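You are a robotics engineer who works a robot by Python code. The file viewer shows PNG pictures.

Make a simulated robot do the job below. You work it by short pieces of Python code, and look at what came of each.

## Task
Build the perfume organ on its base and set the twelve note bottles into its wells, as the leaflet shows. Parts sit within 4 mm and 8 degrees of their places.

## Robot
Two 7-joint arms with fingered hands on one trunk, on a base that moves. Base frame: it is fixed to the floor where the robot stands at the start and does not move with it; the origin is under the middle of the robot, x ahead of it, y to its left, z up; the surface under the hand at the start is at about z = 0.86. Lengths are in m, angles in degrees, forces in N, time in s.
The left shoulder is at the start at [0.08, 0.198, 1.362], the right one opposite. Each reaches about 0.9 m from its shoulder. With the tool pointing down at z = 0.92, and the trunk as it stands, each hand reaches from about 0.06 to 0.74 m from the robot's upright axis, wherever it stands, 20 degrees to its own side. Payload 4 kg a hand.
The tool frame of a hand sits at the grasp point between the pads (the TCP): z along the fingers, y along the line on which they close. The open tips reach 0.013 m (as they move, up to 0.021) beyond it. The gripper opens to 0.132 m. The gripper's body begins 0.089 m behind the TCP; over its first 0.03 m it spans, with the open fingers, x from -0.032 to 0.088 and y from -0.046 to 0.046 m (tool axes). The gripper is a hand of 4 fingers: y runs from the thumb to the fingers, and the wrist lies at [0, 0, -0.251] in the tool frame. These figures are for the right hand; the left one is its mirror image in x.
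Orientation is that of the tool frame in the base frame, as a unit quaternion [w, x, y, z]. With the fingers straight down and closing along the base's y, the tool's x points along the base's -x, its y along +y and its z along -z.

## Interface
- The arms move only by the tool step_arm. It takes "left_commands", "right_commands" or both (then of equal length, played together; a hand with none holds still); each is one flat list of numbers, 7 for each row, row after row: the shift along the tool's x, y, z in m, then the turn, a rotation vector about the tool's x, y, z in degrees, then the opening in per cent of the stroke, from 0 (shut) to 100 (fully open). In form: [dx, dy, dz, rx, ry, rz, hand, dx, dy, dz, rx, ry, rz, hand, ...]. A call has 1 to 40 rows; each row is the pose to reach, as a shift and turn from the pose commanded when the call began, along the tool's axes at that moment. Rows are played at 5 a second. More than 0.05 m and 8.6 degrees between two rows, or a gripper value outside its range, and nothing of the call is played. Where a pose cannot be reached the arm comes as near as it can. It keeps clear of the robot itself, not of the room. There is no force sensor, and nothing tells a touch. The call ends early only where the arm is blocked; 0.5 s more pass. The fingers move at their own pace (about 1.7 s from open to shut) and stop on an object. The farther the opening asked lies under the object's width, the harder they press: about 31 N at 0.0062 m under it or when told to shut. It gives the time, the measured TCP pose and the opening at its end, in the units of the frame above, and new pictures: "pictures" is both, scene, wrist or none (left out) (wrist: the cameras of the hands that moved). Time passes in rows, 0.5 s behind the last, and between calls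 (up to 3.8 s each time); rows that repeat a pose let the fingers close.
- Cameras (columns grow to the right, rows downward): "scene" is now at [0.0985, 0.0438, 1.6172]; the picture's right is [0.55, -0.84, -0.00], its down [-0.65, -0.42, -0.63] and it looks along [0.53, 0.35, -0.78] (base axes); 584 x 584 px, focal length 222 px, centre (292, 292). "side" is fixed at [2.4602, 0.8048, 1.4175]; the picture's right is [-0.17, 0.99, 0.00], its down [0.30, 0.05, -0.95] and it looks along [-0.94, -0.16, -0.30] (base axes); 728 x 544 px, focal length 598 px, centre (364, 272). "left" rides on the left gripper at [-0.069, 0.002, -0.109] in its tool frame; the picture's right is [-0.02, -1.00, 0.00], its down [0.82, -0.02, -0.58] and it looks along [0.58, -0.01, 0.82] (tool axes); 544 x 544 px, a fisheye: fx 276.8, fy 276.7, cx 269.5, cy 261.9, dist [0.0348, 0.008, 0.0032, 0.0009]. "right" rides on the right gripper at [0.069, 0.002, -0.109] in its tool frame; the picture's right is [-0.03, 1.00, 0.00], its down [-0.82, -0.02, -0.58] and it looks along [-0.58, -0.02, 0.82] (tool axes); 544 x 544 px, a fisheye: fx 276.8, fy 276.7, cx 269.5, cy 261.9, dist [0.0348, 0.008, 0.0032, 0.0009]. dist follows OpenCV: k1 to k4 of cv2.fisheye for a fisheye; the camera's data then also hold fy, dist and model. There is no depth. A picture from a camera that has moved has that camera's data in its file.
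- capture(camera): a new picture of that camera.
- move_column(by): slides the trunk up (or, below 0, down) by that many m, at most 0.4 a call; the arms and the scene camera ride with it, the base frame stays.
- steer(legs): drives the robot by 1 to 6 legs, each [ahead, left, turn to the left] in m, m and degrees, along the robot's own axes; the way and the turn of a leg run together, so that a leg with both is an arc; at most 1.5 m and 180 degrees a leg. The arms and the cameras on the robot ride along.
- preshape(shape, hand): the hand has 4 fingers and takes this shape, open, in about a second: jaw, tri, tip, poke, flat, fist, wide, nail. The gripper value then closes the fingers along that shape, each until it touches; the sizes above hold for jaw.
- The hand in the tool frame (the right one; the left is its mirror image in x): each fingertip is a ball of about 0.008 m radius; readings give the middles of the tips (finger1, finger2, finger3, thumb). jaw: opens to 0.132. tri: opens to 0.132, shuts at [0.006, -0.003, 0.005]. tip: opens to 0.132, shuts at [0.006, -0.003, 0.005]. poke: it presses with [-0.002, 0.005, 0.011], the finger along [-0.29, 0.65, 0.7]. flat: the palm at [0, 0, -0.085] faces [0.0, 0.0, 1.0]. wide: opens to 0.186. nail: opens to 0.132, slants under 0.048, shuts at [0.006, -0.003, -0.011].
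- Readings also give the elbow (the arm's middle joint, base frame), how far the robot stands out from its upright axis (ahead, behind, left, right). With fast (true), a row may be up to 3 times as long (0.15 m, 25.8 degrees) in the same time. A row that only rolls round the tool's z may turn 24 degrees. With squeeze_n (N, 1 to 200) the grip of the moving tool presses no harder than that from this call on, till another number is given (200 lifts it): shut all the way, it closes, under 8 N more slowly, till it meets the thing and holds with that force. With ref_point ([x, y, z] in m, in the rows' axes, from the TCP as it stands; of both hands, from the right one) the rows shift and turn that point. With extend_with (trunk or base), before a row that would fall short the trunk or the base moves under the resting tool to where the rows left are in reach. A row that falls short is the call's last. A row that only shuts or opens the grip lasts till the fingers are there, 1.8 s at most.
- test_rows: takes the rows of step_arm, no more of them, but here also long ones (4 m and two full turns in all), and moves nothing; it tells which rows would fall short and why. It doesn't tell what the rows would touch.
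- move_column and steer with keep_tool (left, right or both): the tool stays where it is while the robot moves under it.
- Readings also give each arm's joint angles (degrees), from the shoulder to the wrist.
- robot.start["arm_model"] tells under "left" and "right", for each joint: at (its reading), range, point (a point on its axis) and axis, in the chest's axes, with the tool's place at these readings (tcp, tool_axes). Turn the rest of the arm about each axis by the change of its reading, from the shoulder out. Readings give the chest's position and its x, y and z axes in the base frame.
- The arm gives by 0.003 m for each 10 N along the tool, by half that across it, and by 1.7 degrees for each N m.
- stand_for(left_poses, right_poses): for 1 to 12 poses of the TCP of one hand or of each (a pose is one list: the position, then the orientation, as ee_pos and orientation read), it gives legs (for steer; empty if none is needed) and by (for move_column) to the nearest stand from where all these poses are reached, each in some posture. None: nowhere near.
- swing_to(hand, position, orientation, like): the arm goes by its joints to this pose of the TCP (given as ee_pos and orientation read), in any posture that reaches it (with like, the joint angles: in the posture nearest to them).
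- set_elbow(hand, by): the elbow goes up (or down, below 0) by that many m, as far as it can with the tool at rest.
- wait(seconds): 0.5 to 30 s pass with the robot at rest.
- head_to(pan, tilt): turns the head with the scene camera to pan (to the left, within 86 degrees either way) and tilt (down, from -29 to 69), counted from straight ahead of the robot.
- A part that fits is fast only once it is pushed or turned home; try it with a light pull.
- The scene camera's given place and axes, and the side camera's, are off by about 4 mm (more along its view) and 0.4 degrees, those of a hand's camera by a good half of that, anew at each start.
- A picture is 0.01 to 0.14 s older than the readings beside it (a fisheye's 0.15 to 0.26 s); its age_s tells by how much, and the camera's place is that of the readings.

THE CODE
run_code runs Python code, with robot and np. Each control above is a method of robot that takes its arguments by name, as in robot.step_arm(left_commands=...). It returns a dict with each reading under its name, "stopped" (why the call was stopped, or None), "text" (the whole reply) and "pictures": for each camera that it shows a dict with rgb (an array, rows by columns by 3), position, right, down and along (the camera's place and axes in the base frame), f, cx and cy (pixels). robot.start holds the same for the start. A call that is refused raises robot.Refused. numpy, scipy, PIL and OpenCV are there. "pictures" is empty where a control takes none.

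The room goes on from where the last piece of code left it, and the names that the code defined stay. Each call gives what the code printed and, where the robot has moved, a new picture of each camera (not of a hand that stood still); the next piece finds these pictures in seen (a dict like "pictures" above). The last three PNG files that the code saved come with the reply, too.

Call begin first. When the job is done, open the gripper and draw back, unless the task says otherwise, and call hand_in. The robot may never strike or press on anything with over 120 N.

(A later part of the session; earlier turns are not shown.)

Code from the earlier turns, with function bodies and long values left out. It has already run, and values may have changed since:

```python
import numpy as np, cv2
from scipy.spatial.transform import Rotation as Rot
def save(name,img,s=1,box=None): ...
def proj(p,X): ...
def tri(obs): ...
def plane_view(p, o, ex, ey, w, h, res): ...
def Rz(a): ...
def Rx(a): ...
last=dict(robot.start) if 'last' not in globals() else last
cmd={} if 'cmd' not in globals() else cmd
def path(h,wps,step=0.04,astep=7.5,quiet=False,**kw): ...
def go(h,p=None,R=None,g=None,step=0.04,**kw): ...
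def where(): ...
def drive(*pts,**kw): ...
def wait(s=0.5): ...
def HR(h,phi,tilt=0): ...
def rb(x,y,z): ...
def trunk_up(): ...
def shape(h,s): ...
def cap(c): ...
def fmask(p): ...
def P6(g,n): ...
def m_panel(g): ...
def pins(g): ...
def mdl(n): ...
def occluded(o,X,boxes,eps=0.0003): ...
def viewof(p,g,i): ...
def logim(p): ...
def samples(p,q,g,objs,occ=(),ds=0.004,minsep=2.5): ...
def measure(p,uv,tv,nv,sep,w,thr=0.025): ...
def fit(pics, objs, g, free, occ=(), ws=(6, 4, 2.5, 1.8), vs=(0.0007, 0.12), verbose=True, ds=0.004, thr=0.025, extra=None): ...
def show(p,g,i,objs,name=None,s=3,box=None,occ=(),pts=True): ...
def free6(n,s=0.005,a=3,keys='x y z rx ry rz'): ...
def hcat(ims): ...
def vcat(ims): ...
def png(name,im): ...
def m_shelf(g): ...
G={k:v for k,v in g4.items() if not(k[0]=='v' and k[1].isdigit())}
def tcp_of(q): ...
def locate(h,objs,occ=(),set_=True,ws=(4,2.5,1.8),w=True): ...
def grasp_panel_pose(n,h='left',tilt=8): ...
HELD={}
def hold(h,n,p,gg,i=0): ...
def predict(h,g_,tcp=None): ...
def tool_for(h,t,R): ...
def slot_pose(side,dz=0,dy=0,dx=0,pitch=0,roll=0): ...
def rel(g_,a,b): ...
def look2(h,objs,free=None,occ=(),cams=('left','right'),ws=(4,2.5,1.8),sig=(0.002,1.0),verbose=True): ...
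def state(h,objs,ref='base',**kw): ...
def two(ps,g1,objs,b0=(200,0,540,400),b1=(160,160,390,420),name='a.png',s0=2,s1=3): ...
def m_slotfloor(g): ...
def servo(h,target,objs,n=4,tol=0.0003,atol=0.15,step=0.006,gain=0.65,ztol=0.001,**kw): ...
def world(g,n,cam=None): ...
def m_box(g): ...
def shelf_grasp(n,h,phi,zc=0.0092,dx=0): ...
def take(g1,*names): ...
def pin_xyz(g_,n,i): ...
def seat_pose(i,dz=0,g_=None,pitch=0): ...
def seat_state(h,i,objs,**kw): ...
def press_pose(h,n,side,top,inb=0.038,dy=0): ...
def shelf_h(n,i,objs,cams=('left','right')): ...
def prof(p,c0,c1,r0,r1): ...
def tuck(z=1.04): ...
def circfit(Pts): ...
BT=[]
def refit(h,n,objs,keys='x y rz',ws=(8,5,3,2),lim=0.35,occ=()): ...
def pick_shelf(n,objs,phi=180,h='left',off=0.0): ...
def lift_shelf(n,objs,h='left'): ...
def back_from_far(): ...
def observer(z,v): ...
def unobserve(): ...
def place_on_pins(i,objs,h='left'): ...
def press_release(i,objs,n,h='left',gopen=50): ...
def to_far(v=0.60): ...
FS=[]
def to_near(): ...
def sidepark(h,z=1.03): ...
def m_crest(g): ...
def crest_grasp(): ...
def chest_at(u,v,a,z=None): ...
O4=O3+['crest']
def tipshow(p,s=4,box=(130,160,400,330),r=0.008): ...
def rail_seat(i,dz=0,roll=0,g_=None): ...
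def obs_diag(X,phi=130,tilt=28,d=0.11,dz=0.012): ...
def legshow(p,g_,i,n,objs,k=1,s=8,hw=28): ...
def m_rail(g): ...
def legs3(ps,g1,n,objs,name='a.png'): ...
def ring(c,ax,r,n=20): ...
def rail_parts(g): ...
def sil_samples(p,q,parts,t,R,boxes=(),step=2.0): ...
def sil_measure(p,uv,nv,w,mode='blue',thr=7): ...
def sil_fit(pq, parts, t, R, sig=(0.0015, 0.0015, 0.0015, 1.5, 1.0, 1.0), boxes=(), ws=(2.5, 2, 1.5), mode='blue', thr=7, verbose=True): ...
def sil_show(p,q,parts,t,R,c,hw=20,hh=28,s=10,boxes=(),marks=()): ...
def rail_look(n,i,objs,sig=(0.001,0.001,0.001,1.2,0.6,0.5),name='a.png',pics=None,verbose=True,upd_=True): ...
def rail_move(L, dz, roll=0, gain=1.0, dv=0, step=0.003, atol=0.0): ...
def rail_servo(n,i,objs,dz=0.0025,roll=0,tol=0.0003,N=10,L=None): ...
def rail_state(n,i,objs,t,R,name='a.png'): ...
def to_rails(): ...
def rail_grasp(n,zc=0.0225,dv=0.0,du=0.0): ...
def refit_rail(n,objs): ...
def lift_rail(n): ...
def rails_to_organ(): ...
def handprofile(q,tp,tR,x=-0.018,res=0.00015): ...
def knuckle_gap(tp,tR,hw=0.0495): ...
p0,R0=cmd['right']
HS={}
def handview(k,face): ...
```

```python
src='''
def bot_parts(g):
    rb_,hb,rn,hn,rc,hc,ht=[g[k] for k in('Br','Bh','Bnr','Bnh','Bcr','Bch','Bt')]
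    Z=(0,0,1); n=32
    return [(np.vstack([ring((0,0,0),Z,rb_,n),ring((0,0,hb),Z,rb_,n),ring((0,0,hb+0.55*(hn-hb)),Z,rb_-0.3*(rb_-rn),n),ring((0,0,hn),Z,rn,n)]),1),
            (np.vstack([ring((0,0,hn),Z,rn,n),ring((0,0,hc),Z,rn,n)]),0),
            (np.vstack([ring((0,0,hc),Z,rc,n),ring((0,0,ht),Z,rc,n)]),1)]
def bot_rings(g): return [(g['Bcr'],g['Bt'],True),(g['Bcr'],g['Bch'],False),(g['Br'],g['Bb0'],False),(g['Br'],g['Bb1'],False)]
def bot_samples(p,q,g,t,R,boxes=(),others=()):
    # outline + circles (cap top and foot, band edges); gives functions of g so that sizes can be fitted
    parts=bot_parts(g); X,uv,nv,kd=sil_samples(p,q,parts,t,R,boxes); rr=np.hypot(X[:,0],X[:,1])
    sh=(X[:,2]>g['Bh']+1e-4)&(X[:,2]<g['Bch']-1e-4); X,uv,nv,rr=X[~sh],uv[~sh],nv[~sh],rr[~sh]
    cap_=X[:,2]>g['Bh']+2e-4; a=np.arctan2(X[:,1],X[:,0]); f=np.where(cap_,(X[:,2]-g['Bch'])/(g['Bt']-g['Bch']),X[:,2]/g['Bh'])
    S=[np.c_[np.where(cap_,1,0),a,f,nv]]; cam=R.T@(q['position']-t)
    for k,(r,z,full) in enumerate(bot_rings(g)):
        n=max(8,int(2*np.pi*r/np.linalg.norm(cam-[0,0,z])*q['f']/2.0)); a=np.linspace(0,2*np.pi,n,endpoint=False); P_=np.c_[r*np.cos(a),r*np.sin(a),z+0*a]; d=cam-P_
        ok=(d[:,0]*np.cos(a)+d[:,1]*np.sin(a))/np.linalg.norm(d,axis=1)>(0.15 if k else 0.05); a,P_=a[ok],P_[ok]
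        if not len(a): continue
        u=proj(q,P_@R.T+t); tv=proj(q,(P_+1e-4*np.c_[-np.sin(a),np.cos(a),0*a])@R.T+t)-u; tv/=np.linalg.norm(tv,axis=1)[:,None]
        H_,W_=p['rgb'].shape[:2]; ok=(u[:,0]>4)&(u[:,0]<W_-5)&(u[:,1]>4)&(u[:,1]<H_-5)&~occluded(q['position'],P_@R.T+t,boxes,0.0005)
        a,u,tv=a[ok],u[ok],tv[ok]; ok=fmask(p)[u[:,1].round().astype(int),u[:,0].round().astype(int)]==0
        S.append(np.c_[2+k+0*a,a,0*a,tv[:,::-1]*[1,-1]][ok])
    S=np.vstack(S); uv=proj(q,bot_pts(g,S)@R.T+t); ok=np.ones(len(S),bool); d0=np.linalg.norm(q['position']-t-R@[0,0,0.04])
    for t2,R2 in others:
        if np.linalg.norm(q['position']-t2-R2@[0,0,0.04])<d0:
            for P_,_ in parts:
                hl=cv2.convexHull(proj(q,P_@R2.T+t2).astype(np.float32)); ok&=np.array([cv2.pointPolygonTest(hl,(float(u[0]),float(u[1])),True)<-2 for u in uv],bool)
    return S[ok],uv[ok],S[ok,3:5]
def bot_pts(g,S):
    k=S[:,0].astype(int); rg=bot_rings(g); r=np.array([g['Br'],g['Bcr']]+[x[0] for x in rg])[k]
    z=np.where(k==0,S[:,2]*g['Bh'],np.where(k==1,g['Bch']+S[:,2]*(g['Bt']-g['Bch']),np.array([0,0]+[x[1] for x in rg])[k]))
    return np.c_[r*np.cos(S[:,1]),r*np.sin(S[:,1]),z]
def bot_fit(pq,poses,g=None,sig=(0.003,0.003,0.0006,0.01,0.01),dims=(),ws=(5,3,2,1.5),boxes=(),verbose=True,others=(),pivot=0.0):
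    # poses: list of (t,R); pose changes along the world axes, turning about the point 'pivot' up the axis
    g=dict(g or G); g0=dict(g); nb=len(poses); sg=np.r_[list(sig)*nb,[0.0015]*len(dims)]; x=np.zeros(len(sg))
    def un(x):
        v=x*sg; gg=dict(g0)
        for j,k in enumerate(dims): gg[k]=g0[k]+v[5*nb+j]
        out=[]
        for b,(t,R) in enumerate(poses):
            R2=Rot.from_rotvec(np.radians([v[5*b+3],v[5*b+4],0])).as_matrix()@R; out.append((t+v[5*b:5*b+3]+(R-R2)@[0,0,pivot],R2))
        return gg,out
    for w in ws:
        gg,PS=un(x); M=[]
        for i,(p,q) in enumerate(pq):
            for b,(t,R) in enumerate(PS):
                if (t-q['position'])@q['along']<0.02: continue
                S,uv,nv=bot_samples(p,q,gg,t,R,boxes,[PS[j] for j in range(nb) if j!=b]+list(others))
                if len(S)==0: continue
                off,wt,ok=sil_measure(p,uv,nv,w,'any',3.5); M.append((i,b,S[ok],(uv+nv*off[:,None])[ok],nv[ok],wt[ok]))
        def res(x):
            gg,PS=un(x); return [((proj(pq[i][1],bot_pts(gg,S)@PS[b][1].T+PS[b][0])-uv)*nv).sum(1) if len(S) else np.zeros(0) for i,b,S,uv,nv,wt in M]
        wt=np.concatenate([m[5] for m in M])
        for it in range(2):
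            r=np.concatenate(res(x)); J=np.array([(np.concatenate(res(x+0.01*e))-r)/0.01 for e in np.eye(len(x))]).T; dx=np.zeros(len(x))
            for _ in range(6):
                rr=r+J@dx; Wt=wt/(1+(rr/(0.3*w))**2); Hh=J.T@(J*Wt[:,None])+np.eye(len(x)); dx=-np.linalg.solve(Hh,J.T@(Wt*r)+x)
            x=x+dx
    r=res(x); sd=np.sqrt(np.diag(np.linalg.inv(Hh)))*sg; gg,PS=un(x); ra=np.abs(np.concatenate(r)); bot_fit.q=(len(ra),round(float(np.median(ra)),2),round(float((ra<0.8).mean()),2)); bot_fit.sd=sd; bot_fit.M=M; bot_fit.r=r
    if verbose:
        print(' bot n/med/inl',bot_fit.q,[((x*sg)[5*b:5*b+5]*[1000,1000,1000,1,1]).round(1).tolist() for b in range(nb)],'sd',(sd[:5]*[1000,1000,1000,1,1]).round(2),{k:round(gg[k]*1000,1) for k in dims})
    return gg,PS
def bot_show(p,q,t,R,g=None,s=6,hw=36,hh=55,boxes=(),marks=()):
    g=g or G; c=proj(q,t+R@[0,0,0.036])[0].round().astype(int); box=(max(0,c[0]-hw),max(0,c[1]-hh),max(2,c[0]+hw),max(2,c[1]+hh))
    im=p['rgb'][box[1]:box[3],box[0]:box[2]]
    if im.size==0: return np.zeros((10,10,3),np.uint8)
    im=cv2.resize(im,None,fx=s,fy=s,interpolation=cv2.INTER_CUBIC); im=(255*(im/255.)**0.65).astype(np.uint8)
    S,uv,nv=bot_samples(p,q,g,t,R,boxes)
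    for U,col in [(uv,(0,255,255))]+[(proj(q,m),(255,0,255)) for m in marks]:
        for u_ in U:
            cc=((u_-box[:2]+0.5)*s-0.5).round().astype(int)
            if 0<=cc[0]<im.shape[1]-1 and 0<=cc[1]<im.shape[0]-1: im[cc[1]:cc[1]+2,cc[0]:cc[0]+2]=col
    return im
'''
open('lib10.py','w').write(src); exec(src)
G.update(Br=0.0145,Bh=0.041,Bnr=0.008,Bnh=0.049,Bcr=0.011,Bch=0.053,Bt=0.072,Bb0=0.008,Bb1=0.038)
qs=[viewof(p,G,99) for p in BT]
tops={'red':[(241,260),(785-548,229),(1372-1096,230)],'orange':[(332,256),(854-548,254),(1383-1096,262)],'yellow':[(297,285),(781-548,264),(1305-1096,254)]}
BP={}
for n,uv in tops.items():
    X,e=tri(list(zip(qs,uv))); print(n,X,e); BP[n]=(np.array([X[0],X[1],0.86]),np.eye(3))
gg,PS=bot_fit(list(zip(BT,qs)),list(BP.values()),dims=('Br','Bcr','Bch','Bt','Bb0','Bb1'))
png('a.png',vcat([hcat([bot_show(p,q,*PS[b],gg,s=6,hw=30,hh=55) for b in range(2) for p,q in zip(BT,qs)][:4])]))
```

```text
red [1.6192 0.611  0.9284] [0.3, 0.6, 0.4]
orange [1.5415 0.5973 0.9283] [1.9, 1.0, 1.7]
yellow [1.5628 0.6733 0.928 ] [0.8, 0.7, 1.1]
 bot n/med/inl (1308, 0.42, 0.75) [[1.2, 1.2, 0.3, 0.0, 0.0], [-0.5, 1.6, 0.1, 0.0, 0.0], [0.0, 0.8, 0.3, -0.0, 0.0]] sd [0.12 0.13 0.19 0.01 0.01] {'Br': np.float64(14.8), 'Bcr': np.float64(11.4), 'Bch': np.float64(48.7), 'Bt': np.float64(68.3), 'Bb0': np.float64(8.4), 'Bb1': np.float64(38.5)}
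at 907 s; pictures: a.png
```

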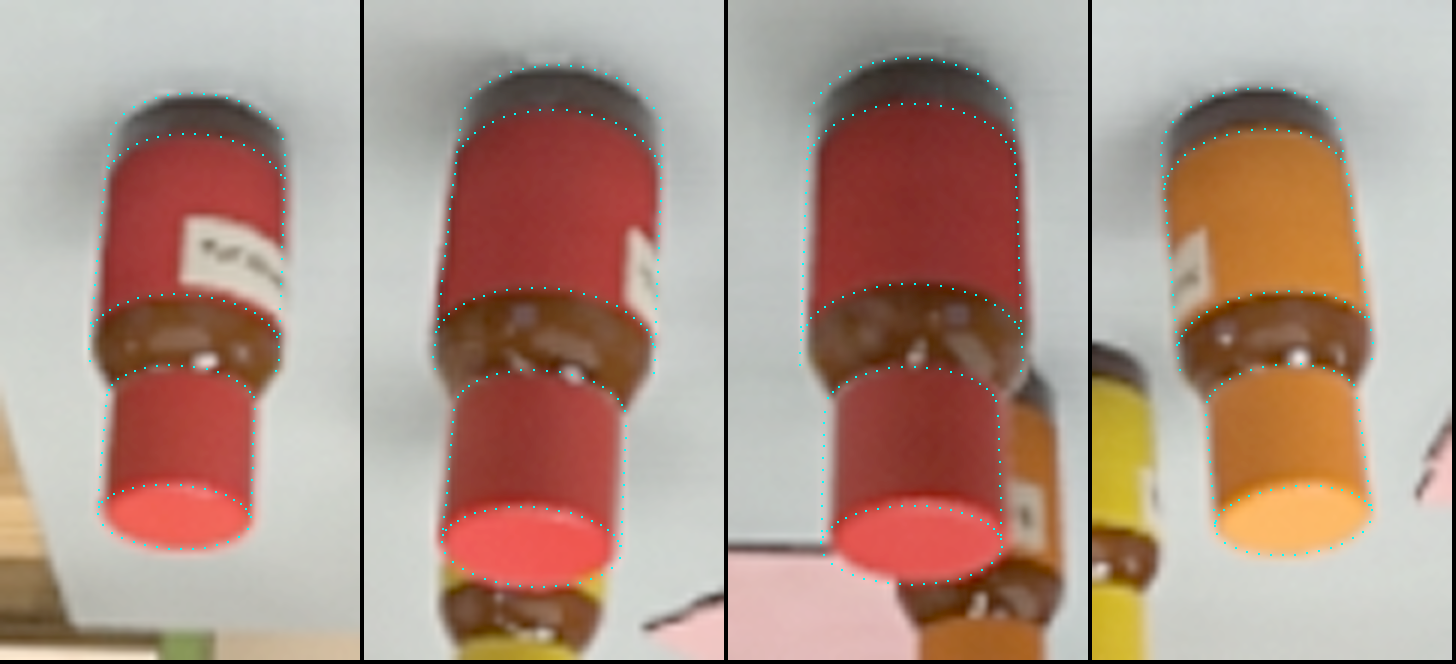

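```python
G.update(Br=0.0146,Bh=0.040,Bnr=0.009,Bnh=0.048,Bcr=0.0112,Bch=0.0487,Bt=0.0683,Bb0=0.0084,Bb1=0.0385)
src='''
def hand_spheres(h,w):
    # spheres (x,y,z,r) in the tool frame for a pad gap w
    k=(w*1000-1.5)/21.0; out=[]
    A={-1:[(8.7,5),(20,-11.5),(41.5,-40),(33,-92)],1:[(8.7,5),(25.5,-7.5),(41,-39),(33,-92)]}; B_={-1:[(19.3,5),(27.5,-11),(46.5,-41),(33,-92)],1:[(19.3,5),(35.5,-7.5),(47.5,-39),(33,-92)]}
    for s in(-1,1):
        J=np.array(A[s])*(1-k)+np.array(B_[s])*k
        for x in(-18,18):
            for (a,b,r0,r1,n) in((0,1,8,8.8,6),(1,2,9.2,9.8,8),(2,3,11,12,10)):
                for f in np.linspace(0,1,n): y,z=J[a]*(1-f)+J[b]*f; out.append((x,s*y,z,r0*(1-f)+r1*f))
            for j,hw in((1,3.0),(2,4.0)):
                for dx in(-hw,hw): out.append((x+dx,s*J[j][0],J[j][1],8.0))
    m=1 if h=='right' else -1
    for z in(-105,-125,-145):
        for x in(-16,0,16):
            for y in(-30,0,30): out.append((x,y,z,17))
    for x in(45,70): out.append((m*x,0,-112,22))
    for z in(-170,-200,-230,-260): out.append((0,0,z,42))
    return np.array(out)/1000
def d_box(X,t,R,a,b):
    Y=(X-t)@R; d=np.maximum(np.array(a)-Y,Y-np.array(b)); return np.linalg.norm(np.maximum(d,0),axis=1)+np.minimum(d.max(1),0)
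def d_cyl(X,c,r,z0,z1):
    d=np.c_[np.hypot(X[:,0]-c[0],X[:,1]-c[1])-r,np.maximum(c[2]+z0-X[:,2],X[:,2]-c[2]-z1)]; return np.linalg.norm(np.maximum(d,0),axis=1)+np.minimum(d.max(1),0)
def d_bot(X,c): return np.minimum(d_cyl(X,c,G['Br'],0,0.044),d_cyl(X,c,G['Bcr'],0.044,G['Bt']))
def well(i,j,g_=None):
    t,R=P6(g_ or G,'shelf_%d'%i); return t+R@[(j-1.5)*G['sWp'],G['sWy'],G['st']-0.009]
def clearance(h,tp,tR,w,bots=(),boxes=None):
    S=hand_spheres(h,w); X=S[:,:3]@tR.T+tp; out={}
    for n in O4+['rail_pink','rail_brown','rail_yellow']:
        bs=world(G,n)[1]
        if n.startswith('rail'): t,R=P6(G,n); bs=bs+[(R,t,np.array([-0.098,-0.002,0]),np.array([0.098,0.002,0.022]))]
        out[n]=min((d_box(X,t,R,a,b)-S[:,3]).min() for R,t,a,b in bs)
    for n,c in dict(bots).items(): out[n]=(d_bot(X,c)-S[:,3]).min()
    for n,(t,R,a,b) in (boxes or {}).items(): out[n]=(d_box(X,t,R,a,b)-S[:,3]).min()
    return {k:round(float(v*1000),1) for k,v in sorted(out.items(),key=lambda kv:kv[1])}
def pinch_pose(base,phi,tilt,d,h='left'):
    R=HR(h,phi,tilt); return np.array(base)+[0,0,G['Bt']-d]-R@[0.018 if h=='left' else -0.018,0,0.005],R
'''
open('lib11.py','w').write(src); exec(src)
for i in (3,2):
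  bots={'nb':well(i,1)}
  if i<3: bots.update({'up%d'%j:well(i+1,j) for j in range(4)})
  for psi,tilt in ((0,0),(8,0),(12,10),(16,15),(20,20),(25,25),(30,30)):
    o=[]
    for d,w in ((0.007,0.020),(0.007,0.026),(0.009,0.026)):
        c=clearance('left',*pinch_pose(well(i,2),89.2+psi,tilt,d),w,bots); o.append(list(c.items())[:2])
    print(i,psi,tilt,o)
```

```text
3 0 0 [[('nb', 1.1), ('crest', 9.9)], [('nb', -1.0), ('crest', 9.9)], [('nb', -2.0), ('crest', 9.5)]]
3 8 0 [[('nb', 1.5), ('crest', 3.6)], [('nb', -0.4), ('crest', 3.4)], [('nb', -1.5), ('crest', 2.9)]]
3 12 10 [[('nb', 2.9), ('crest', 6.0)], [('nb', 1.0), ('crest', 5.4)], [('nb', 0.3), ('crest', 5.5)]]
3 16 15 [[('nb', 4.5), ('crest', 4.8)], [('nb', 2.6), ('crest', 4.0)], [('nb', 2.2), ('crest', 4.0)]]
3 20 20 [[('crest', 3.5), ('nb', 6.2)], [('crest', 2.6), ('nb', 4.5)], [('crest', 2.6), ('nb', 4.4)]]
3 25 25 [[('crest', 1.7), ('rail_yellow', 6.3)], [('crest', 0.5), ('rail_yellow', 6.3)], [('crest', 0.6), ('rail_yellow', 4.3)]]
3 30 30 [[('crest', -0.1), ('rail_yellow', 3.7)], [('crest', -1.5), ('rail_yellow', 4.0)], [('crest', -1.4), ('rail_yellow', 2.1)]]
2 0 0 [[('nb', 1.1), ('rail_yellow', 14.7)], [('nb', -1.0), ('rail_yellow', 14.7)], [('nb', -2.0), ('rail_yellow', 14.6)]]
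2 8 0 [[('nb', 1.6), ('rail_yellow', 10.0)], [('nb', -0.4), ('rail_yellow', 9.6)], [('nb', -1.4), ('rail_yellow', 9.5)]]
2 12 10 [[('nb', 3.0), ('rail_yellow', 9.9)], [('nb', 1.1), ('rail_yellow', 9.3)], [('nb', 0.4), ('rail_yellow', 9.1)]]
2 16 15 [[('nb', 4.6), ('rail_yellow', 8.6)], [('nb', 2.7), ('rail_yellow', 7.9)], [('nb', 2.3), ('rail_yellow', 7.7)]]
2 20 20 [[('nb', 6.3), ('rail_yellow', 7.4)], [('nb', 4.6), ('rail_yellow', 6.4)], [('nb', 4.5), ('rail_yellow', 6.3)]]
2 25 25 [[('rail_yellow', 5.6), ('rail_pink', 6.2)], [('rail_yellow', 4.4), ('rail_pink', 6.2)], [('rail_pink', 4.2), ('rail_yellow', 4.2)]]
2 30 30 [[('rail_pink', 3.6), ('rail_yellow', 3.8)], [('rail_yellow', 2.3), ('rail_pink', 4.0)], [('rail_pink', 2.1), ('rail_yellow', 2.2)]]
at 907 s; pictures: none, as the robot has not moved
```

```python
src='''
def unwrap(pq,t,R,others=(),z0=0.006,z1=0.042,res=0.0002,best=True):
    a=np.radians(np.arange(-180,180,0.75)); z=np.arange(z1,z0,-res); A,Z=np.meshgrid(a,z); N=np.c_[np.cos(A.ravel()),np.sin(A.ravel()),0*A.ravel()]
    X=(N*G['Br']+np.c_[0*N[:,:2],Z.ravel()])@R.T+t; acc=np.zeros((len(X),3)); W=np.zeros(len(X))
    for p,q in pq:
        d=q['position']-X; D=np.linalg.norm(d,axis=1); c=((N@R.T)*d).sum(1)/D; uv=proj(q,X).astype(np.float32); H_,W_=p['rgb'].shape[:2]
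        ok=(c>0.12)&(uv[:,0]>2)&(uv[:,0]<W_-3)&(uv[:,1]>2)&(uv[:,1]<H_-3)&(-d@q['along']>0.02); m=fmask(p).copy()
        for t2,R2 in others:
            if np.linalg.norm(q['position']-t2)<np.linalg.norm(q['position']-t):
                for P_,_ in bot_parts(G): cv2.fillConvexPoly(m,cv2.convexHull(np.clip(proj(q,P_@R2.T+t2),-999,1999).astype(np.int32)),1)
        ok[ok]=m[uv[ok,1].round().astype(int),uv[ok,0].round().astype(int)]==0
        w=np.where(ok,(np.maximum(c,0)/D*0.2*(1 if p['cam']=='left' else 0.6))**6,0)
        acc+=cv2.remap(p['rgb'],uv[:,0].reshape(A.shape),uv[:,1].reshape(A.shape),cv2.INTER_CUBIC).reshape(-1,3)*w[:,None]; W+=w
    im=(acc/np.maximum(W,1e-30)[:,None]).reshape(A.shape+(3,)); return im,(W>0).reshape(A.shape)
def unwrap_show(im,txt='',lam=None):
    im=(255*(np.clip(im,0,255)/255.)**0.65).astype(np.uint8); im=cv2.resize(im,None,fx=2,fy=1,interpolation=cv2.INTER_CUBIC)
    for a in range(-180,180,30): c=int((a+180)/0.75*2); cv2.line(im,(c,im.shape[0]-25),(c,im.shape[0]),(0,255,255),1); cv2.putText(im,str(a),(c+2,im.shape[0]-8),0,0.45,(0,255,255),1)
    if lam is not None:
        for da in(-G['Blw']/2,0,G['Blw']/2): c=int(((lam+da+180)%360)/0.75*2); cv2.line(im,(c,0),(c,22),(255,0,255),1); cv2.line(im,(c,95),(c,125),(255,0,255),1)
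    cv2.putText(im,txt,(4,135),0,0.6,(255,255,255),2); return im
'''
open('lib12.py','w').write(src); exec(src)
pq=list(zip(BT,qs)); names=list(BP); BP=dict(zip(names,PS))
gg,PS=bot_fit(pq,[(np.array([1.42,0.519,0.86]),np.eye(3))],ws=(10,6,3,2),sig=(0.008,0.008,0.0005,0.01,0.01),others=list(BP.values())); BP['purple']=PS[0]
print({k:v[0] for k,v in BP.items()})
png('a.png',vcat([unwrap_show(unwrap(pq,*BP[n],[BP[m] for m in BP if m!=n])[0],n) for n in BP]))
```

```text
bot n/med/inl (315, 0.36, 0.86) [[0.7, -0.7, 0.4, 0.0, -0.0]] sd [0.24 0.15 0.18 0.01 0.01] {}
{'red': array([1.6204, 0.6122, 0.8603]), 'orange': array([1.541 , 0.599 , 0.8601]), 'yellow': array([1.5628, 0.674 , 0.8603]), 'purple': array([1.4207, 0.5183, 0.8604])}
at 907 s; pictures: a.png
```

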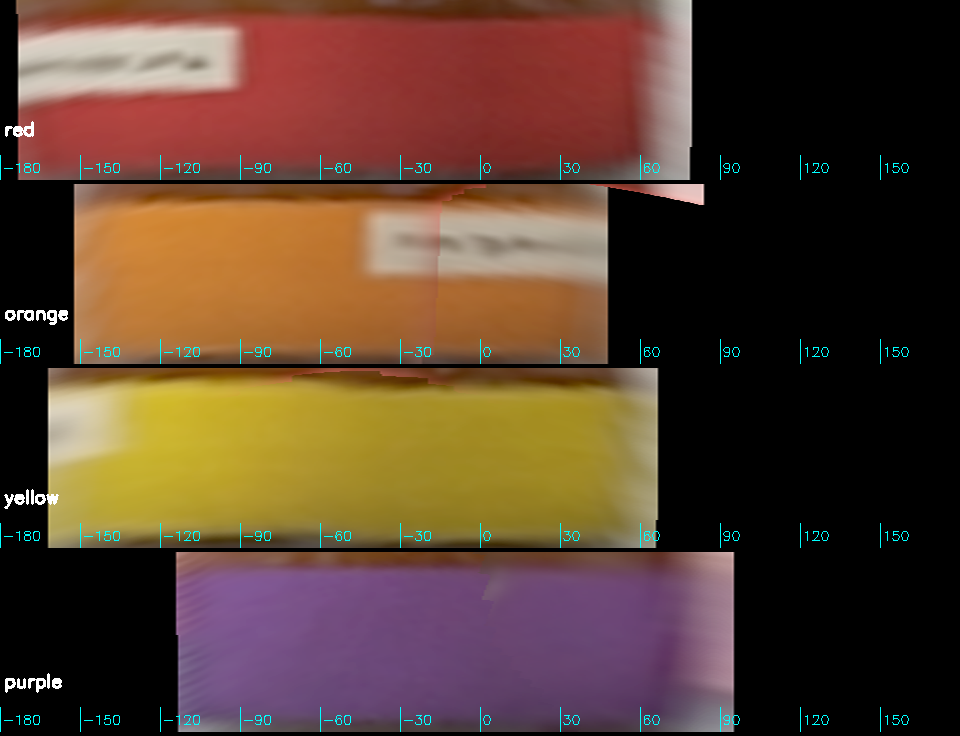

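```python
G['Blw']=100
LAM={'red':-140,'orange':8,'yellow':175,'purple':170}
for n,xy in dict(white=(0.845,-0.027),grey=(1.045,-0.135),black=(1.39,-0.14),teal=(1.36,-0.08),brown=(0.56,0.16),pink=(1.615,0.078),green=(1.629,0.152),blue=(1.615,0.224)).items(): BP[n]=(np.array([*xy,0.8603]),np.eye(3))
def tuck(z=1.04,x=0.46,hands=('right','left'),g=None):
    a=where()[2]
    for h in hands:
        s=1 if h=='left' else -1; go(h,rb(x,s*0.22,z),HR(h,a+s*10,0),g=g,quiet=True)
    trunk_up()
def to_far(v=0.40,u=2.10):
    drive((1.45,-0.89,90),(2.02,-0.82,100),(2.06,-0.55,100),(2.08,v-0.2,100),(u,v,180))
path('right',[([1.24,-0.40,1.03],HR('right',130,12))],quiet=True)
tuck(g=23); print(last['right_joint angles'],last['left_joint angles'])
drive((1.05,-0.89,90))
to_far()
```

```text
[3.0, -23.9, 78.3, 61.0, 114.6, 154.4, 31.3] [4.0, -25.6, 79.8, 60.0, 63.5, -151.5, -20.9]
robot [ 1.052 -0.894 89.6  ] out [0.513, 0.275, 0.286, 0.284]
robot [ 1.435 -0.89  90.   ] out [0.519, 0.275, 0.291, 0.28]
robot [  2.03   -0.816 100.9  ] out [0.519, 0.275, 0.29, 0.28]
robot [ 2.067 -0.549 99.7  ] out [0.52, 0.275, 0.288, 0.283]
robot [ 2.083  0.194 99.4  ] out [0.52, 0.275, 0.288, 0.282]
robot [   2.102    0.402 -179.3  ] out [0.519, 0.275, 0.288, 0.282]
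at 934 s; pictures: scene, right, left, side
```

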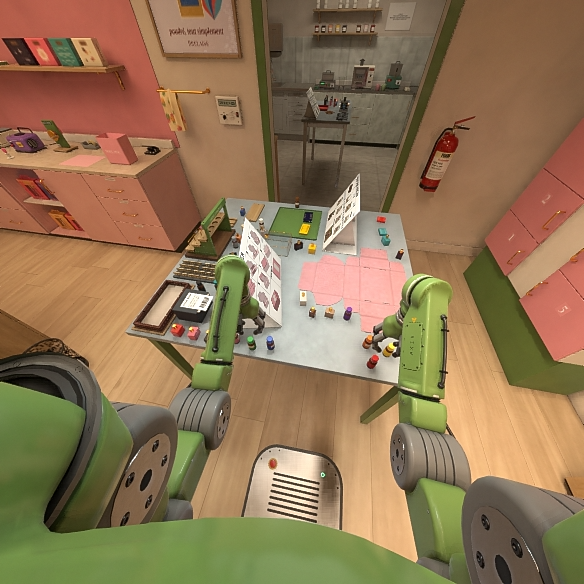

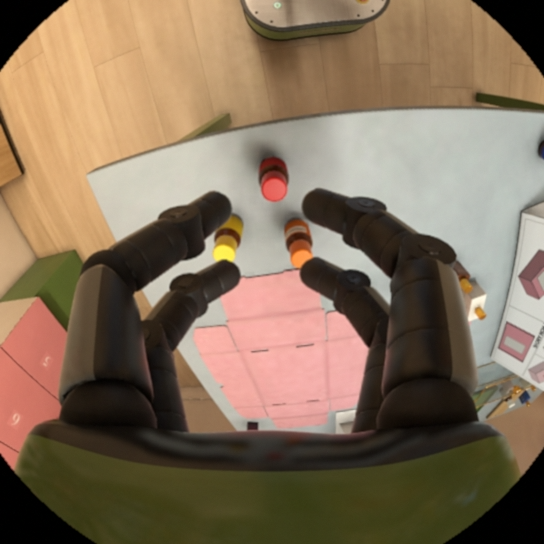

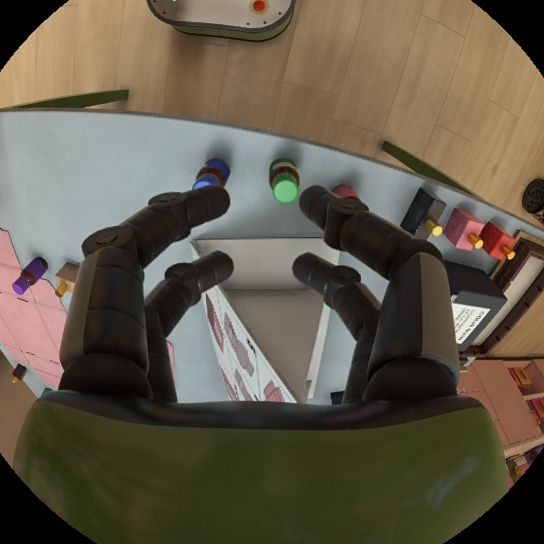

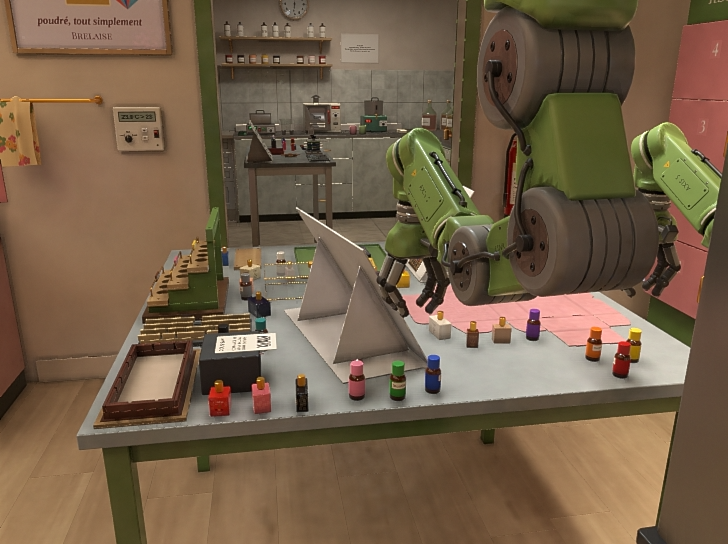

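```python
def snap(h):
    wait(); p=cap(h); return p,viewof(p,G,99)
PQ=[]
for pos,phi in (([1.655,0.15,0.985],180),([1.645,0.13,0.985],125),([1.645,0.18,0.985],235)):
    go('left',pos,HR('left',phi),g=55,quiet=True); PQ.append(snap('left')); print(last['left_joint angles'])
ns=['pink','green','blue']
gg,PS=bot_fit(PQ,[BP[n] for n in ns],ws=(10,6,3,2,1.5),sig=(0.006,0.006,0.0005,0.01,0.01))
for n,P_ in zip(ns,PS): BP[n]=P_; print(n,P_[0])
png('a.png',vcat([unwrap_show(unwrap(PQ,*BP[n],[BP[m] for m in ns if m!=n])[0],n) for n in ns]))
png('b.png',hcat([bot_show(p,q,*BP[n],s=4,hw=32,hh=50) for n in ns for p,q in PQ[:2]]))
```

```text
[7.7, -24.8, 66.5, 67.6, 54.4, -140.4, -44.1]
[10.1, -16.8, 55.6, 72.9, 57.9, -145.2, -97.9]
[2.7, -27.9, 77.0, 55.6, 48.4, -132.0, 10.0]
 bot n/med/inl (1192, 0.46, 0.74) [[-0.4, 1.4, -0.5, 0.0, -0.0], [0.6, 1.7, -0.8, -0.0, -0.0], [0.2, 1.7, -0.7, -0.0, -0.0]] sd [0.12 0.1  0.24 0.01 0.01] {}
pink [1.6146 0.0794 0.8598]
green [1.6296 0.1537 0.8595]
blue [1.6152 0.2257 0.8596]
at 942 s; pictures: scene, left, side, a.png, b.png
```

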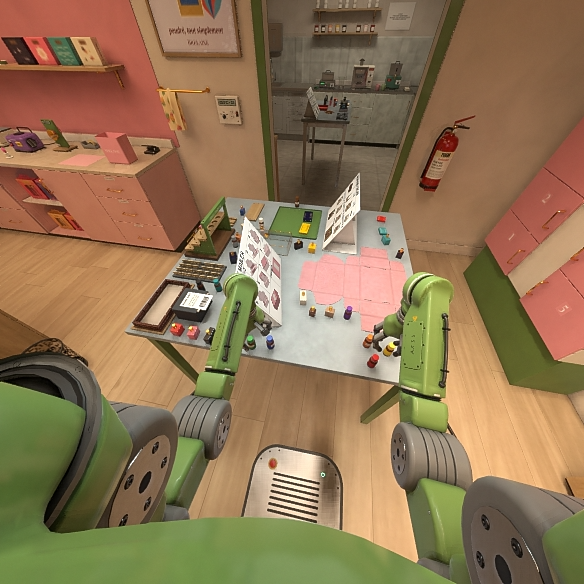

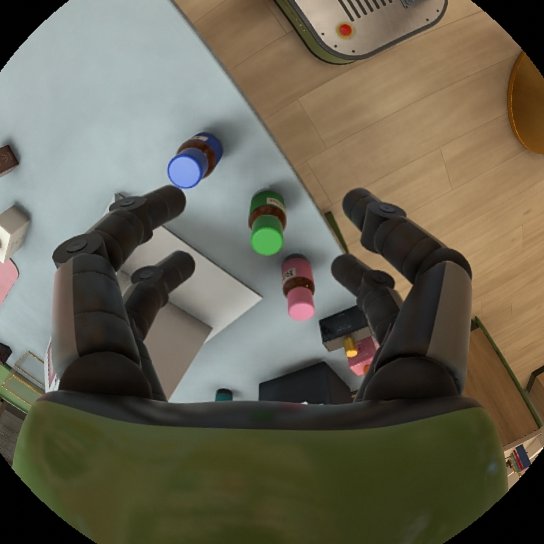

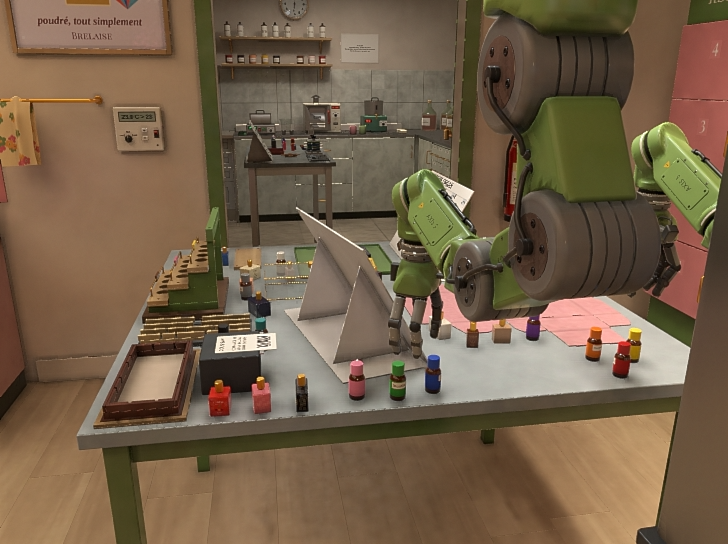

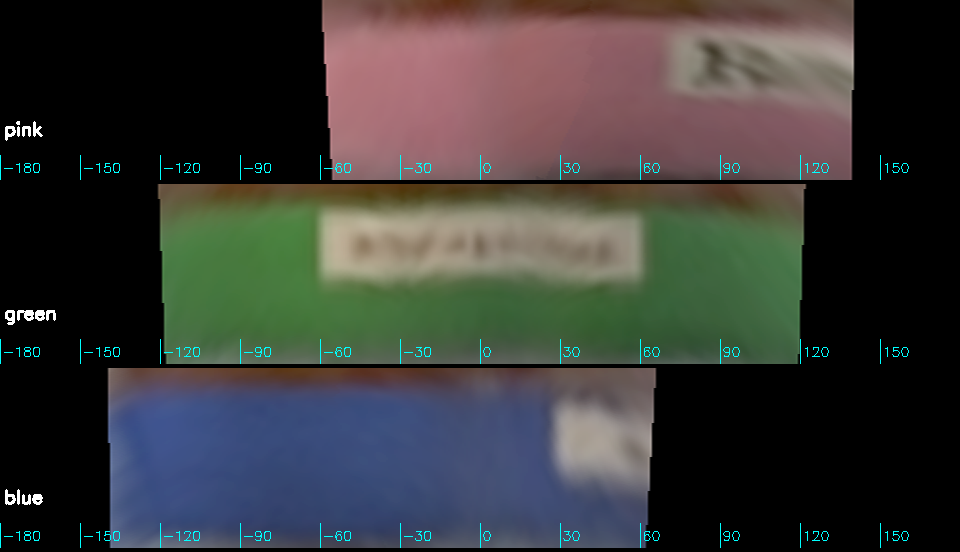

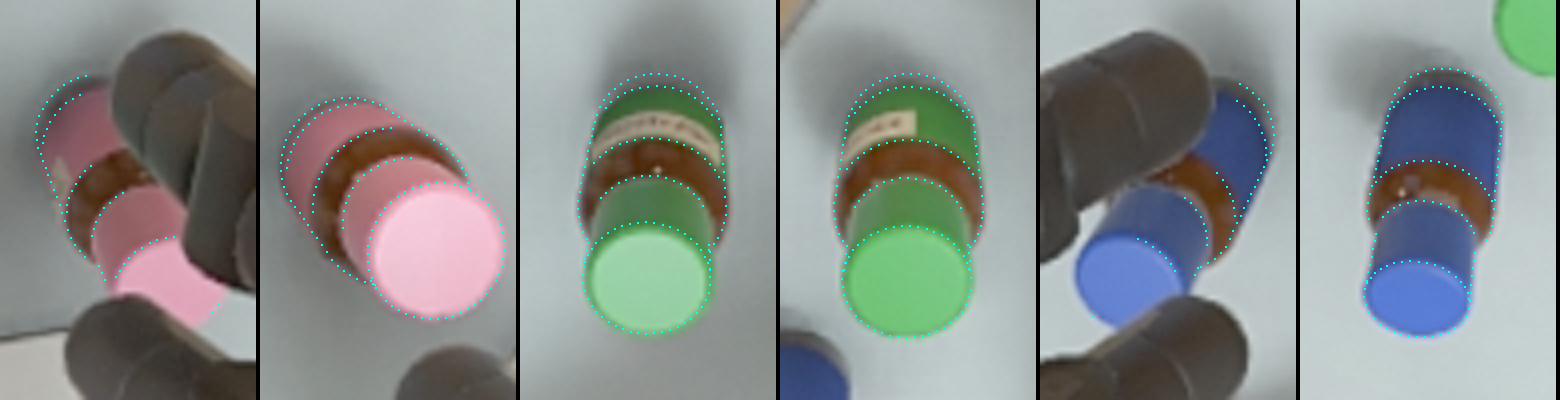

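```python
G['Blw']=120; LAM.update(green=0,pink=132,blue=88,red=-150,orange=18,yellow=165,purple=155)
for n in ns: BP[n]=(np.r_[BP[n][0][:2],0.8602],np.eye(3))
I3=np.eye(3); Z3=np.zeros(3)
OBST={'mailer':(Z3,I3,(1.12,-0.005,0.86),(1.535,0.255,1.135)),'table':(Z3,I3,(0.51,-0.39,0.8),(1.67,0.82,0.86))}
PERFS={'pblue':(0.706,-0.194),'pcream':(0.88,-0.12),'ppink':(0.90,0.0),'porange':(0.99,-0.13),'pnavy':(1.15,-0.10),'pbrown':(1.435,0.37),'pbeige':(1.42,0.44),'pwhite':(1.39,0.32),'pblack':(1.625,-0.02)}
for k,(u,v) in PERFS.items(): OBST[k]=(np.array([u,v,0.86]),I3,(-0.024,-0.024,0),(0.024,0.024,0.068))
OBST['pblue']=(np.array([0.706,-0.194,0.86]),I3,(-0.021,-0.011,0),(0.021,0.011,0.058))
ZG=0.037
def others(n): return {m:BP[m][0] for m in BP if m!=n}
def near_others(n,r=0.16): return [BP[m] for m in BP if m!=n and np.linalg.norm(BP[m][0]-BP[n][0])<r]
def clr4(h,n,phi,w=0.031,tilt=0): return list(clearance(h,BP[n][0]+[0,0,ZG],HR(h,phi,tilt),w,others(n),OBST).items())[:3]
for phi in (150,180,210,270): print('green',phi,clr4('left','green',phi))
for phi in (83,240,263,285): print('yellow',phi,clr4('right','yellow',phi))
def refit_bot(h,n,ws=(6,3,2,1.5),sig=0.003,lim=0.62):
    p,q=snap(h); t0=BP[n][0]; gg,PS=bot_fit([(p,q)],[(np.r_[t0[:2],t0[2]],I3)],ws=ws,sig=(sig,sig,0.0006,0.01,0.01),others=near_others(n),verbose=False)
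    tp,tR=tcp_of(q); t=PS[0][0]; print(' ',n,'moved',((t-t0)*1000).round(1),'q',bot_fit.q,'tcp-cmd',((tp-cmd[h][0])*1000).round(1),'base in tool',(tR.T@(t-tp)*1000).round(1))
    refit_bot.last=(p,q,t.copy())
    if bot_fit.q[2]<lim or bot_fit.q[0]<50: png('a.png',bot_show(p,q,t,I3,s=5,hw=70,hh=90)); raise RuntimeError('poor bottle fit')
    BP[n]=(np.r_[t[:2],t0[2]],I3); return p,q,t
def approach4(h,n,phi,zs=(0.085,0.045,0.0),g=23):
    R=HR(h,phi); go(h,BP[n][0]+[0,0,ZG+0.11],R,g=g,quiet=True)
    for dz in zs:
        p,q,t=refit_bot(h,n); tp,tR=tcp_of(q)
        go(h,BP[n][0]+[0,0,ZG+dz],R,step=0.015 if dz>0.01 else 0.008,quiet=True)
    p,q,t=refit_bot(h,n); return bot_show(p,q,t,I3,s=4,hw=90,hh=100)
im1=approach4('left','green',180); im2=approach4('right','yellow',263); png('a.png',hcat([im1,im2]))
```

```text
green 150 [('pink', 5.3), ('blue', 9.0), ('table', 24.2)]
green 180 [('blue', 2.4), ('pink', 6.8), ('table', 24.2)]
green 210 [('blue', 0.8), ('pink', 12.7), ('table', 24.2)]
green 270 [('table', 24.2), ('blue', 32.2), ('mailer', 33.4)]
yellow 83 [('red', 18.9), ('table', 24.3), ('orange', 37.6)]
yellow 240 [('red', 10.6), ('table', 24.3), ('orange', 35.5)]
yellow 263 [('red', 17.5), ('table', 24.3), ('orange', 36.5)]
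yellow 285 [('table', 24.3), ('orange', 24.6), ('red', 31.0)]
  green moved [ 0.7 -1.1 -0.1] q (126, 0.51, 0.73) tcp-cmd [ 0.8 -0.1 -0.7] base in tool [  0.5  -0.7 146.4]
  green moved [ 0.1  2.1 -0. ] q (137, 0.43, 0.85) tcp-cmd [ 0.9  1.4 -0.9] base in tool [  1.1   0.7 121.2]
  green moved [-0.4 -0.9  0. ] q (183, 0.44, 0.79) tcp-cmd [-0.8  2.7  0.2] base in tool [-0.3 -3.5 82.3]
  green moved [0.2 0.1 1.2] q (229, 0.39, 0.79) tcp-cmd [-0.1  1.3 -1.8] base in tool [-0.2 -1.1 34. ]
  yellow moved [-2.2 -0.4  0.1] q (130, 0.28, 0.81) tcp-cmd [-1.2  1.3  1.5] base in tool [ -1.7  -0.5 148.4]
  yellow moved [-0.6  0.8  0.1] q (150, 0.29, 0.87) tcp-cmd [-1.5  0.4 -0.2] base in tool [  0.6   0.8 121.7]
  yellow moved [2.2 0.2 0.3] q (193, 0.32, 0.93) tcp-cmd [-0.9  1.3  0.4] base in tool [-0.7  3.4 82. ]
  yellow moved [-0.9  1.   0.1] q (243, 0.38, 0.84) tcp-cmd [-0.6  2.   0.9] base in tool [-1.1 -0.  37.8]
at 958 s; pictures: scene, right, left, side, a.png
```

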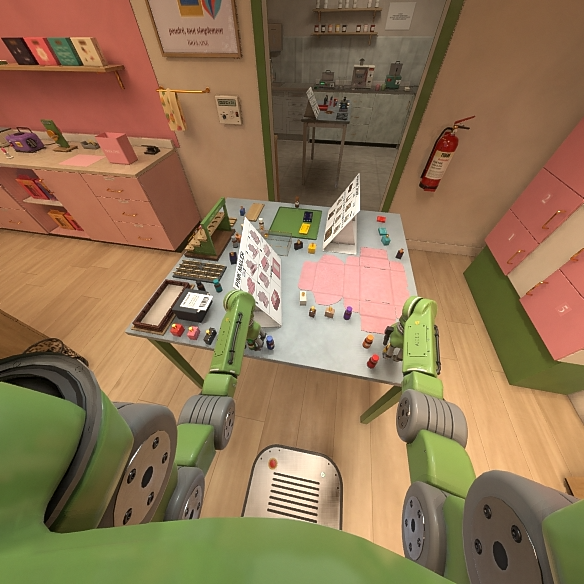

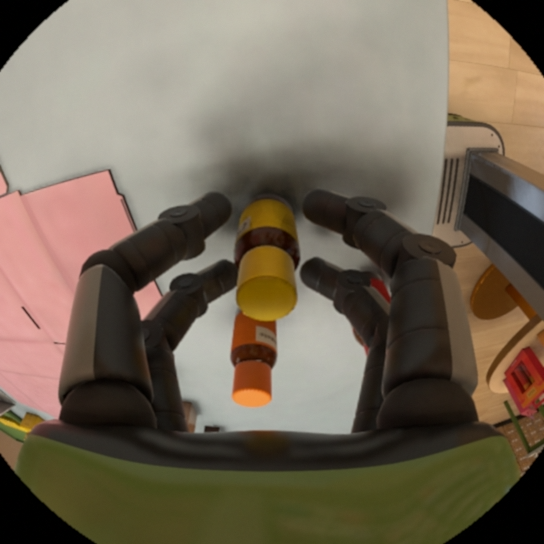

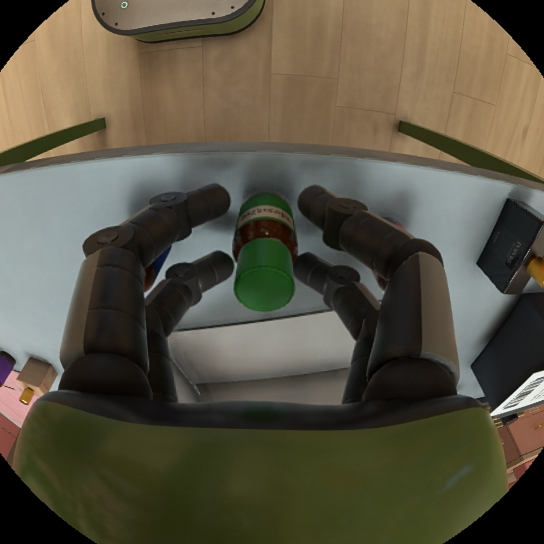

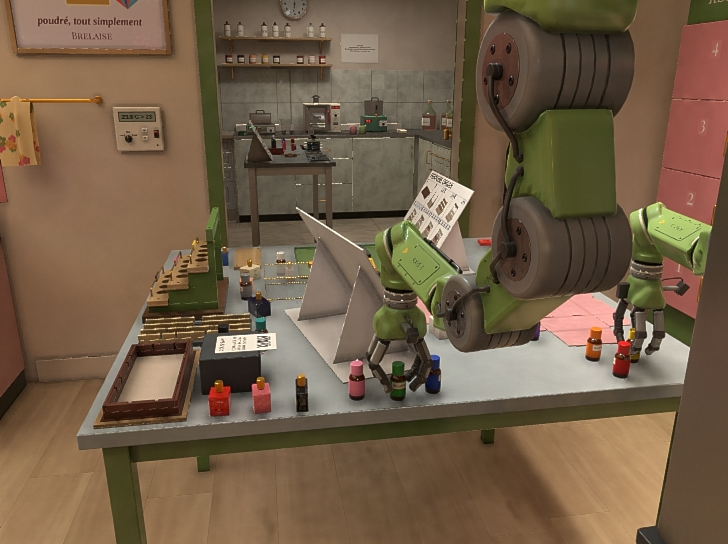

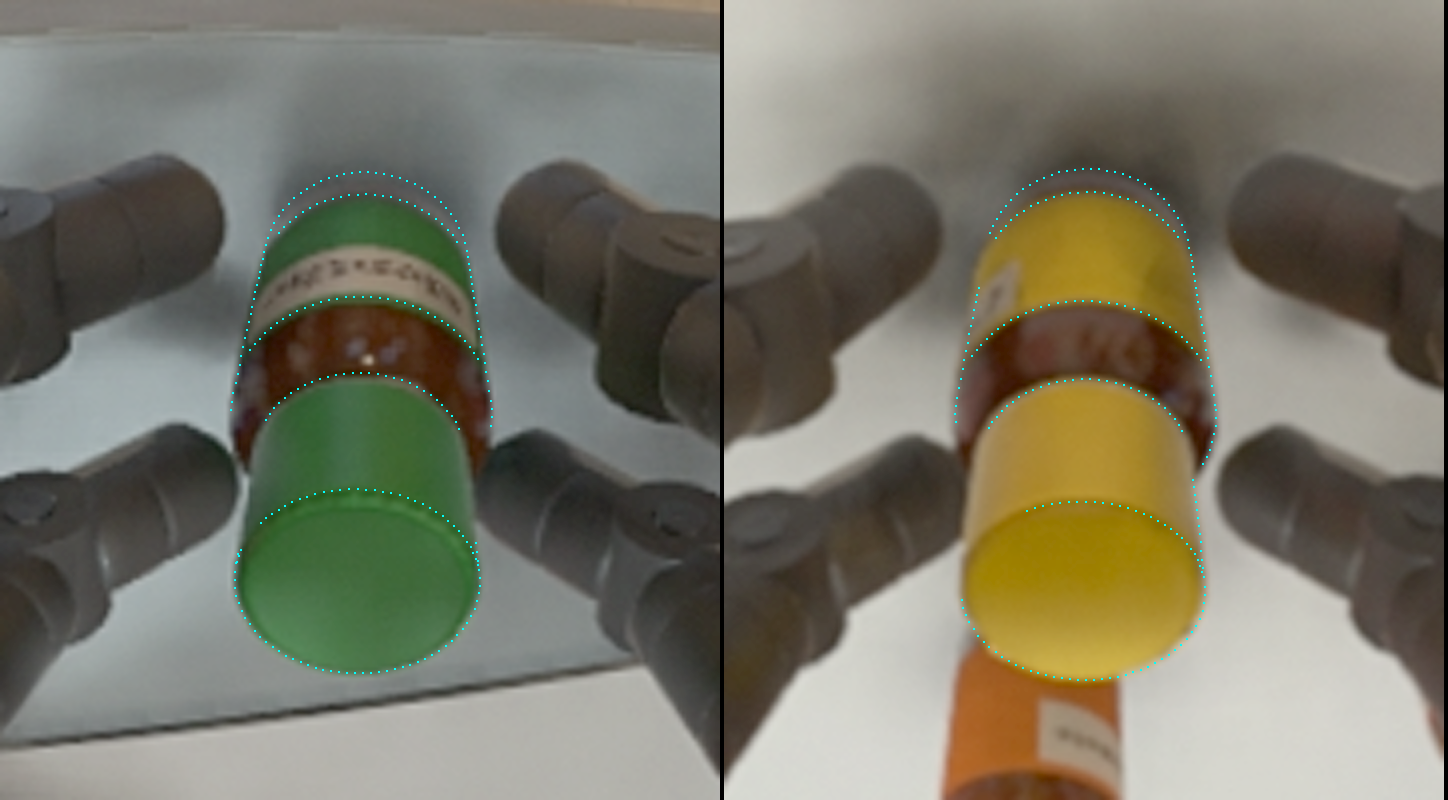

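```python
def inhand(h,n,sig=(0.0012,0.0012,0.0012,1.5,1.5),ws=(4,2.5,2,1.5),pq=None):
    p,q=pq or snap(h); tp,tR=tcp_of(q); _,th,Rh=HELD[h]
    gg,PS=bot_fit([(p,q)],[(tp+tR@th,tR@Rh)],ws=ws,sig=sig,verbose=False,pivot=0.035); t,R=PS[0]; HELD[h]=(n,tR.T@(t-tp),tR.T@R)
    print(' ',n,'in tool',(HELD[h][1]*1000).round(1),'axis',np.degrees(HELD[h][2][:2,2]).round(1),'world tilt',np.degrees(R[:2,2]).round(1),'q',bot_fit.q,'w',last[h+'_grip_width'])
    return bot_show(p,q,t,R,s=4,hw=70,hh=90)
PICKZ={}
def close4(h,n,lift=0.03):
    p,q,t=refit_bot.last if refit_bot.last[0]['cam']==h else refit_bot(h,n); tp,tR=tcp_of(q)
    go(h,g=0,squeeze_n=12,quiet=True); PICKZ[h]=tp[2]-0.8602
    HELD[h]=(n,np.array([0,0,PICKZ[h]]),tR.T@Rz(LAM[n]))
    w=last[h+'_grip_width']; print(n,'width',w,(np.array(last[h+'_fingertips'])*1000).round(0).tolist()); assert 0.003<w<0.016
    p0=cmd[h][0]; path(h,[(p0+[0,0,0.008],None,None,0.004),(p0+[0,0,lift],None,None,0.012)],quiet=True)
    return inhand(h,n)
im2=close4('right','yellow'); im1=close4('left','green'); png('a.png',hcat([im1,im2]))
```

```text
yellow width 0.0006 [[19.0, 11.0, 7.0], [-17.0, 13.0, 7.0], [-19.0, -9.0, 6.0], [19.0, -7.0, 6.0]]
Traceback (most recent call last):
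  File "code140", line 14, in <module>
    im2=close4('right','yellow'); im1=close4('left','green'); png('a.png',hcat([im1,im2]))
  File "code140", line 11, in close4
    w=last[h+'_grip_width']; print(n,'width',w,(np.array(last[h+'_fingertips'])*1000).round(0).tolist()); assert 0.003<w<0.016
                                                                                                                 ^^^^^^^^^^^^^
AssertionError
at 959 s; pictures: scene, right, side
```

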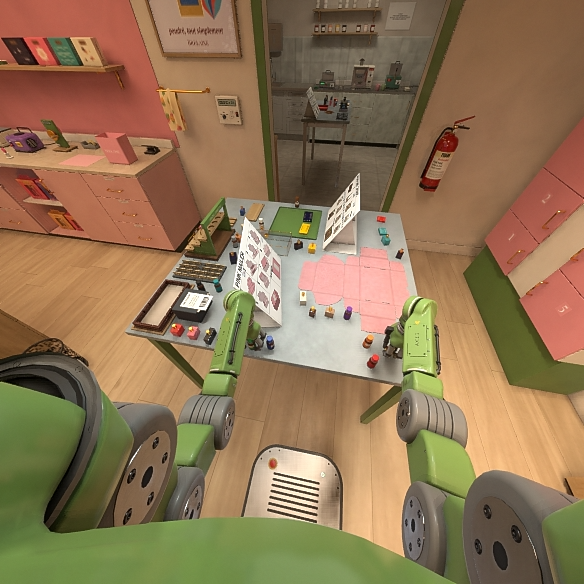

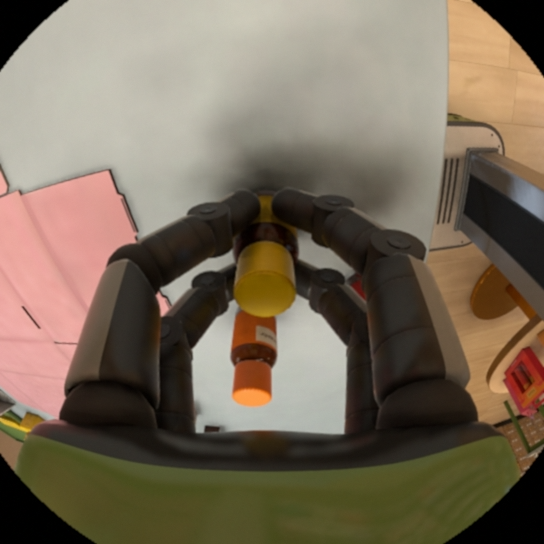

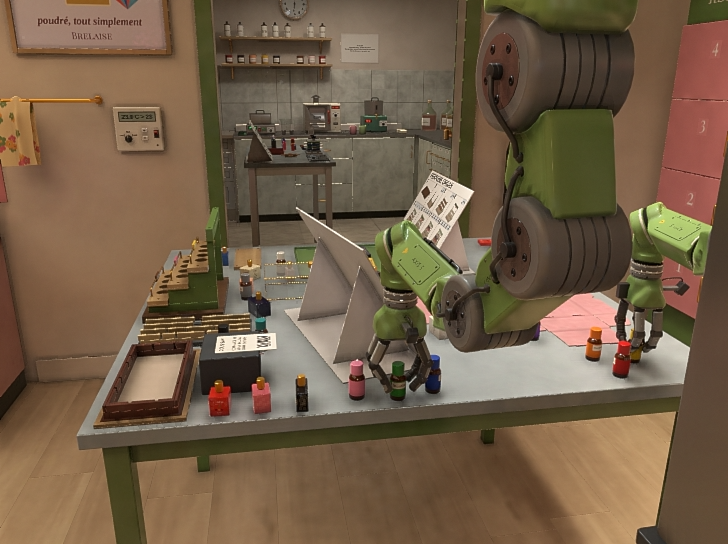

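```python
p0=cmd['right'][0]; go('right',p0+[0,0,0.01],step=0.004,quiet=True)
im1=inhand('right','yellow'); wait(10); im2=inhand('right','yellow'); png('a.png',hcat([im1,im2])); print((np.array(last['right_fingertips'])*1000).round(1).tolist())
save('b.png',cap('side'),8,(600,310,680,385))
```

```text
yellow in tool [ 0.8  0.4 36.9] axis [ 0.6 -2. ] world tilt [-1.8  0.9] q (70, 0.21, 0.94) w 0.0012
  yellow in tool [ 1.   0.7 36.6] axis [ 0.8 -2.4] world tilt [-2.1  1. ] q (69, 0.18, 0.96) w 0.0012
[[17.7, 6.4, 5.3], [-17.1, 6.8, 4.1], [-17.9, -8.2, 5.5], [20.7, -4.9, 4.1]]
at 971 s; pictures: scene, right, side, a.png, b.png
```

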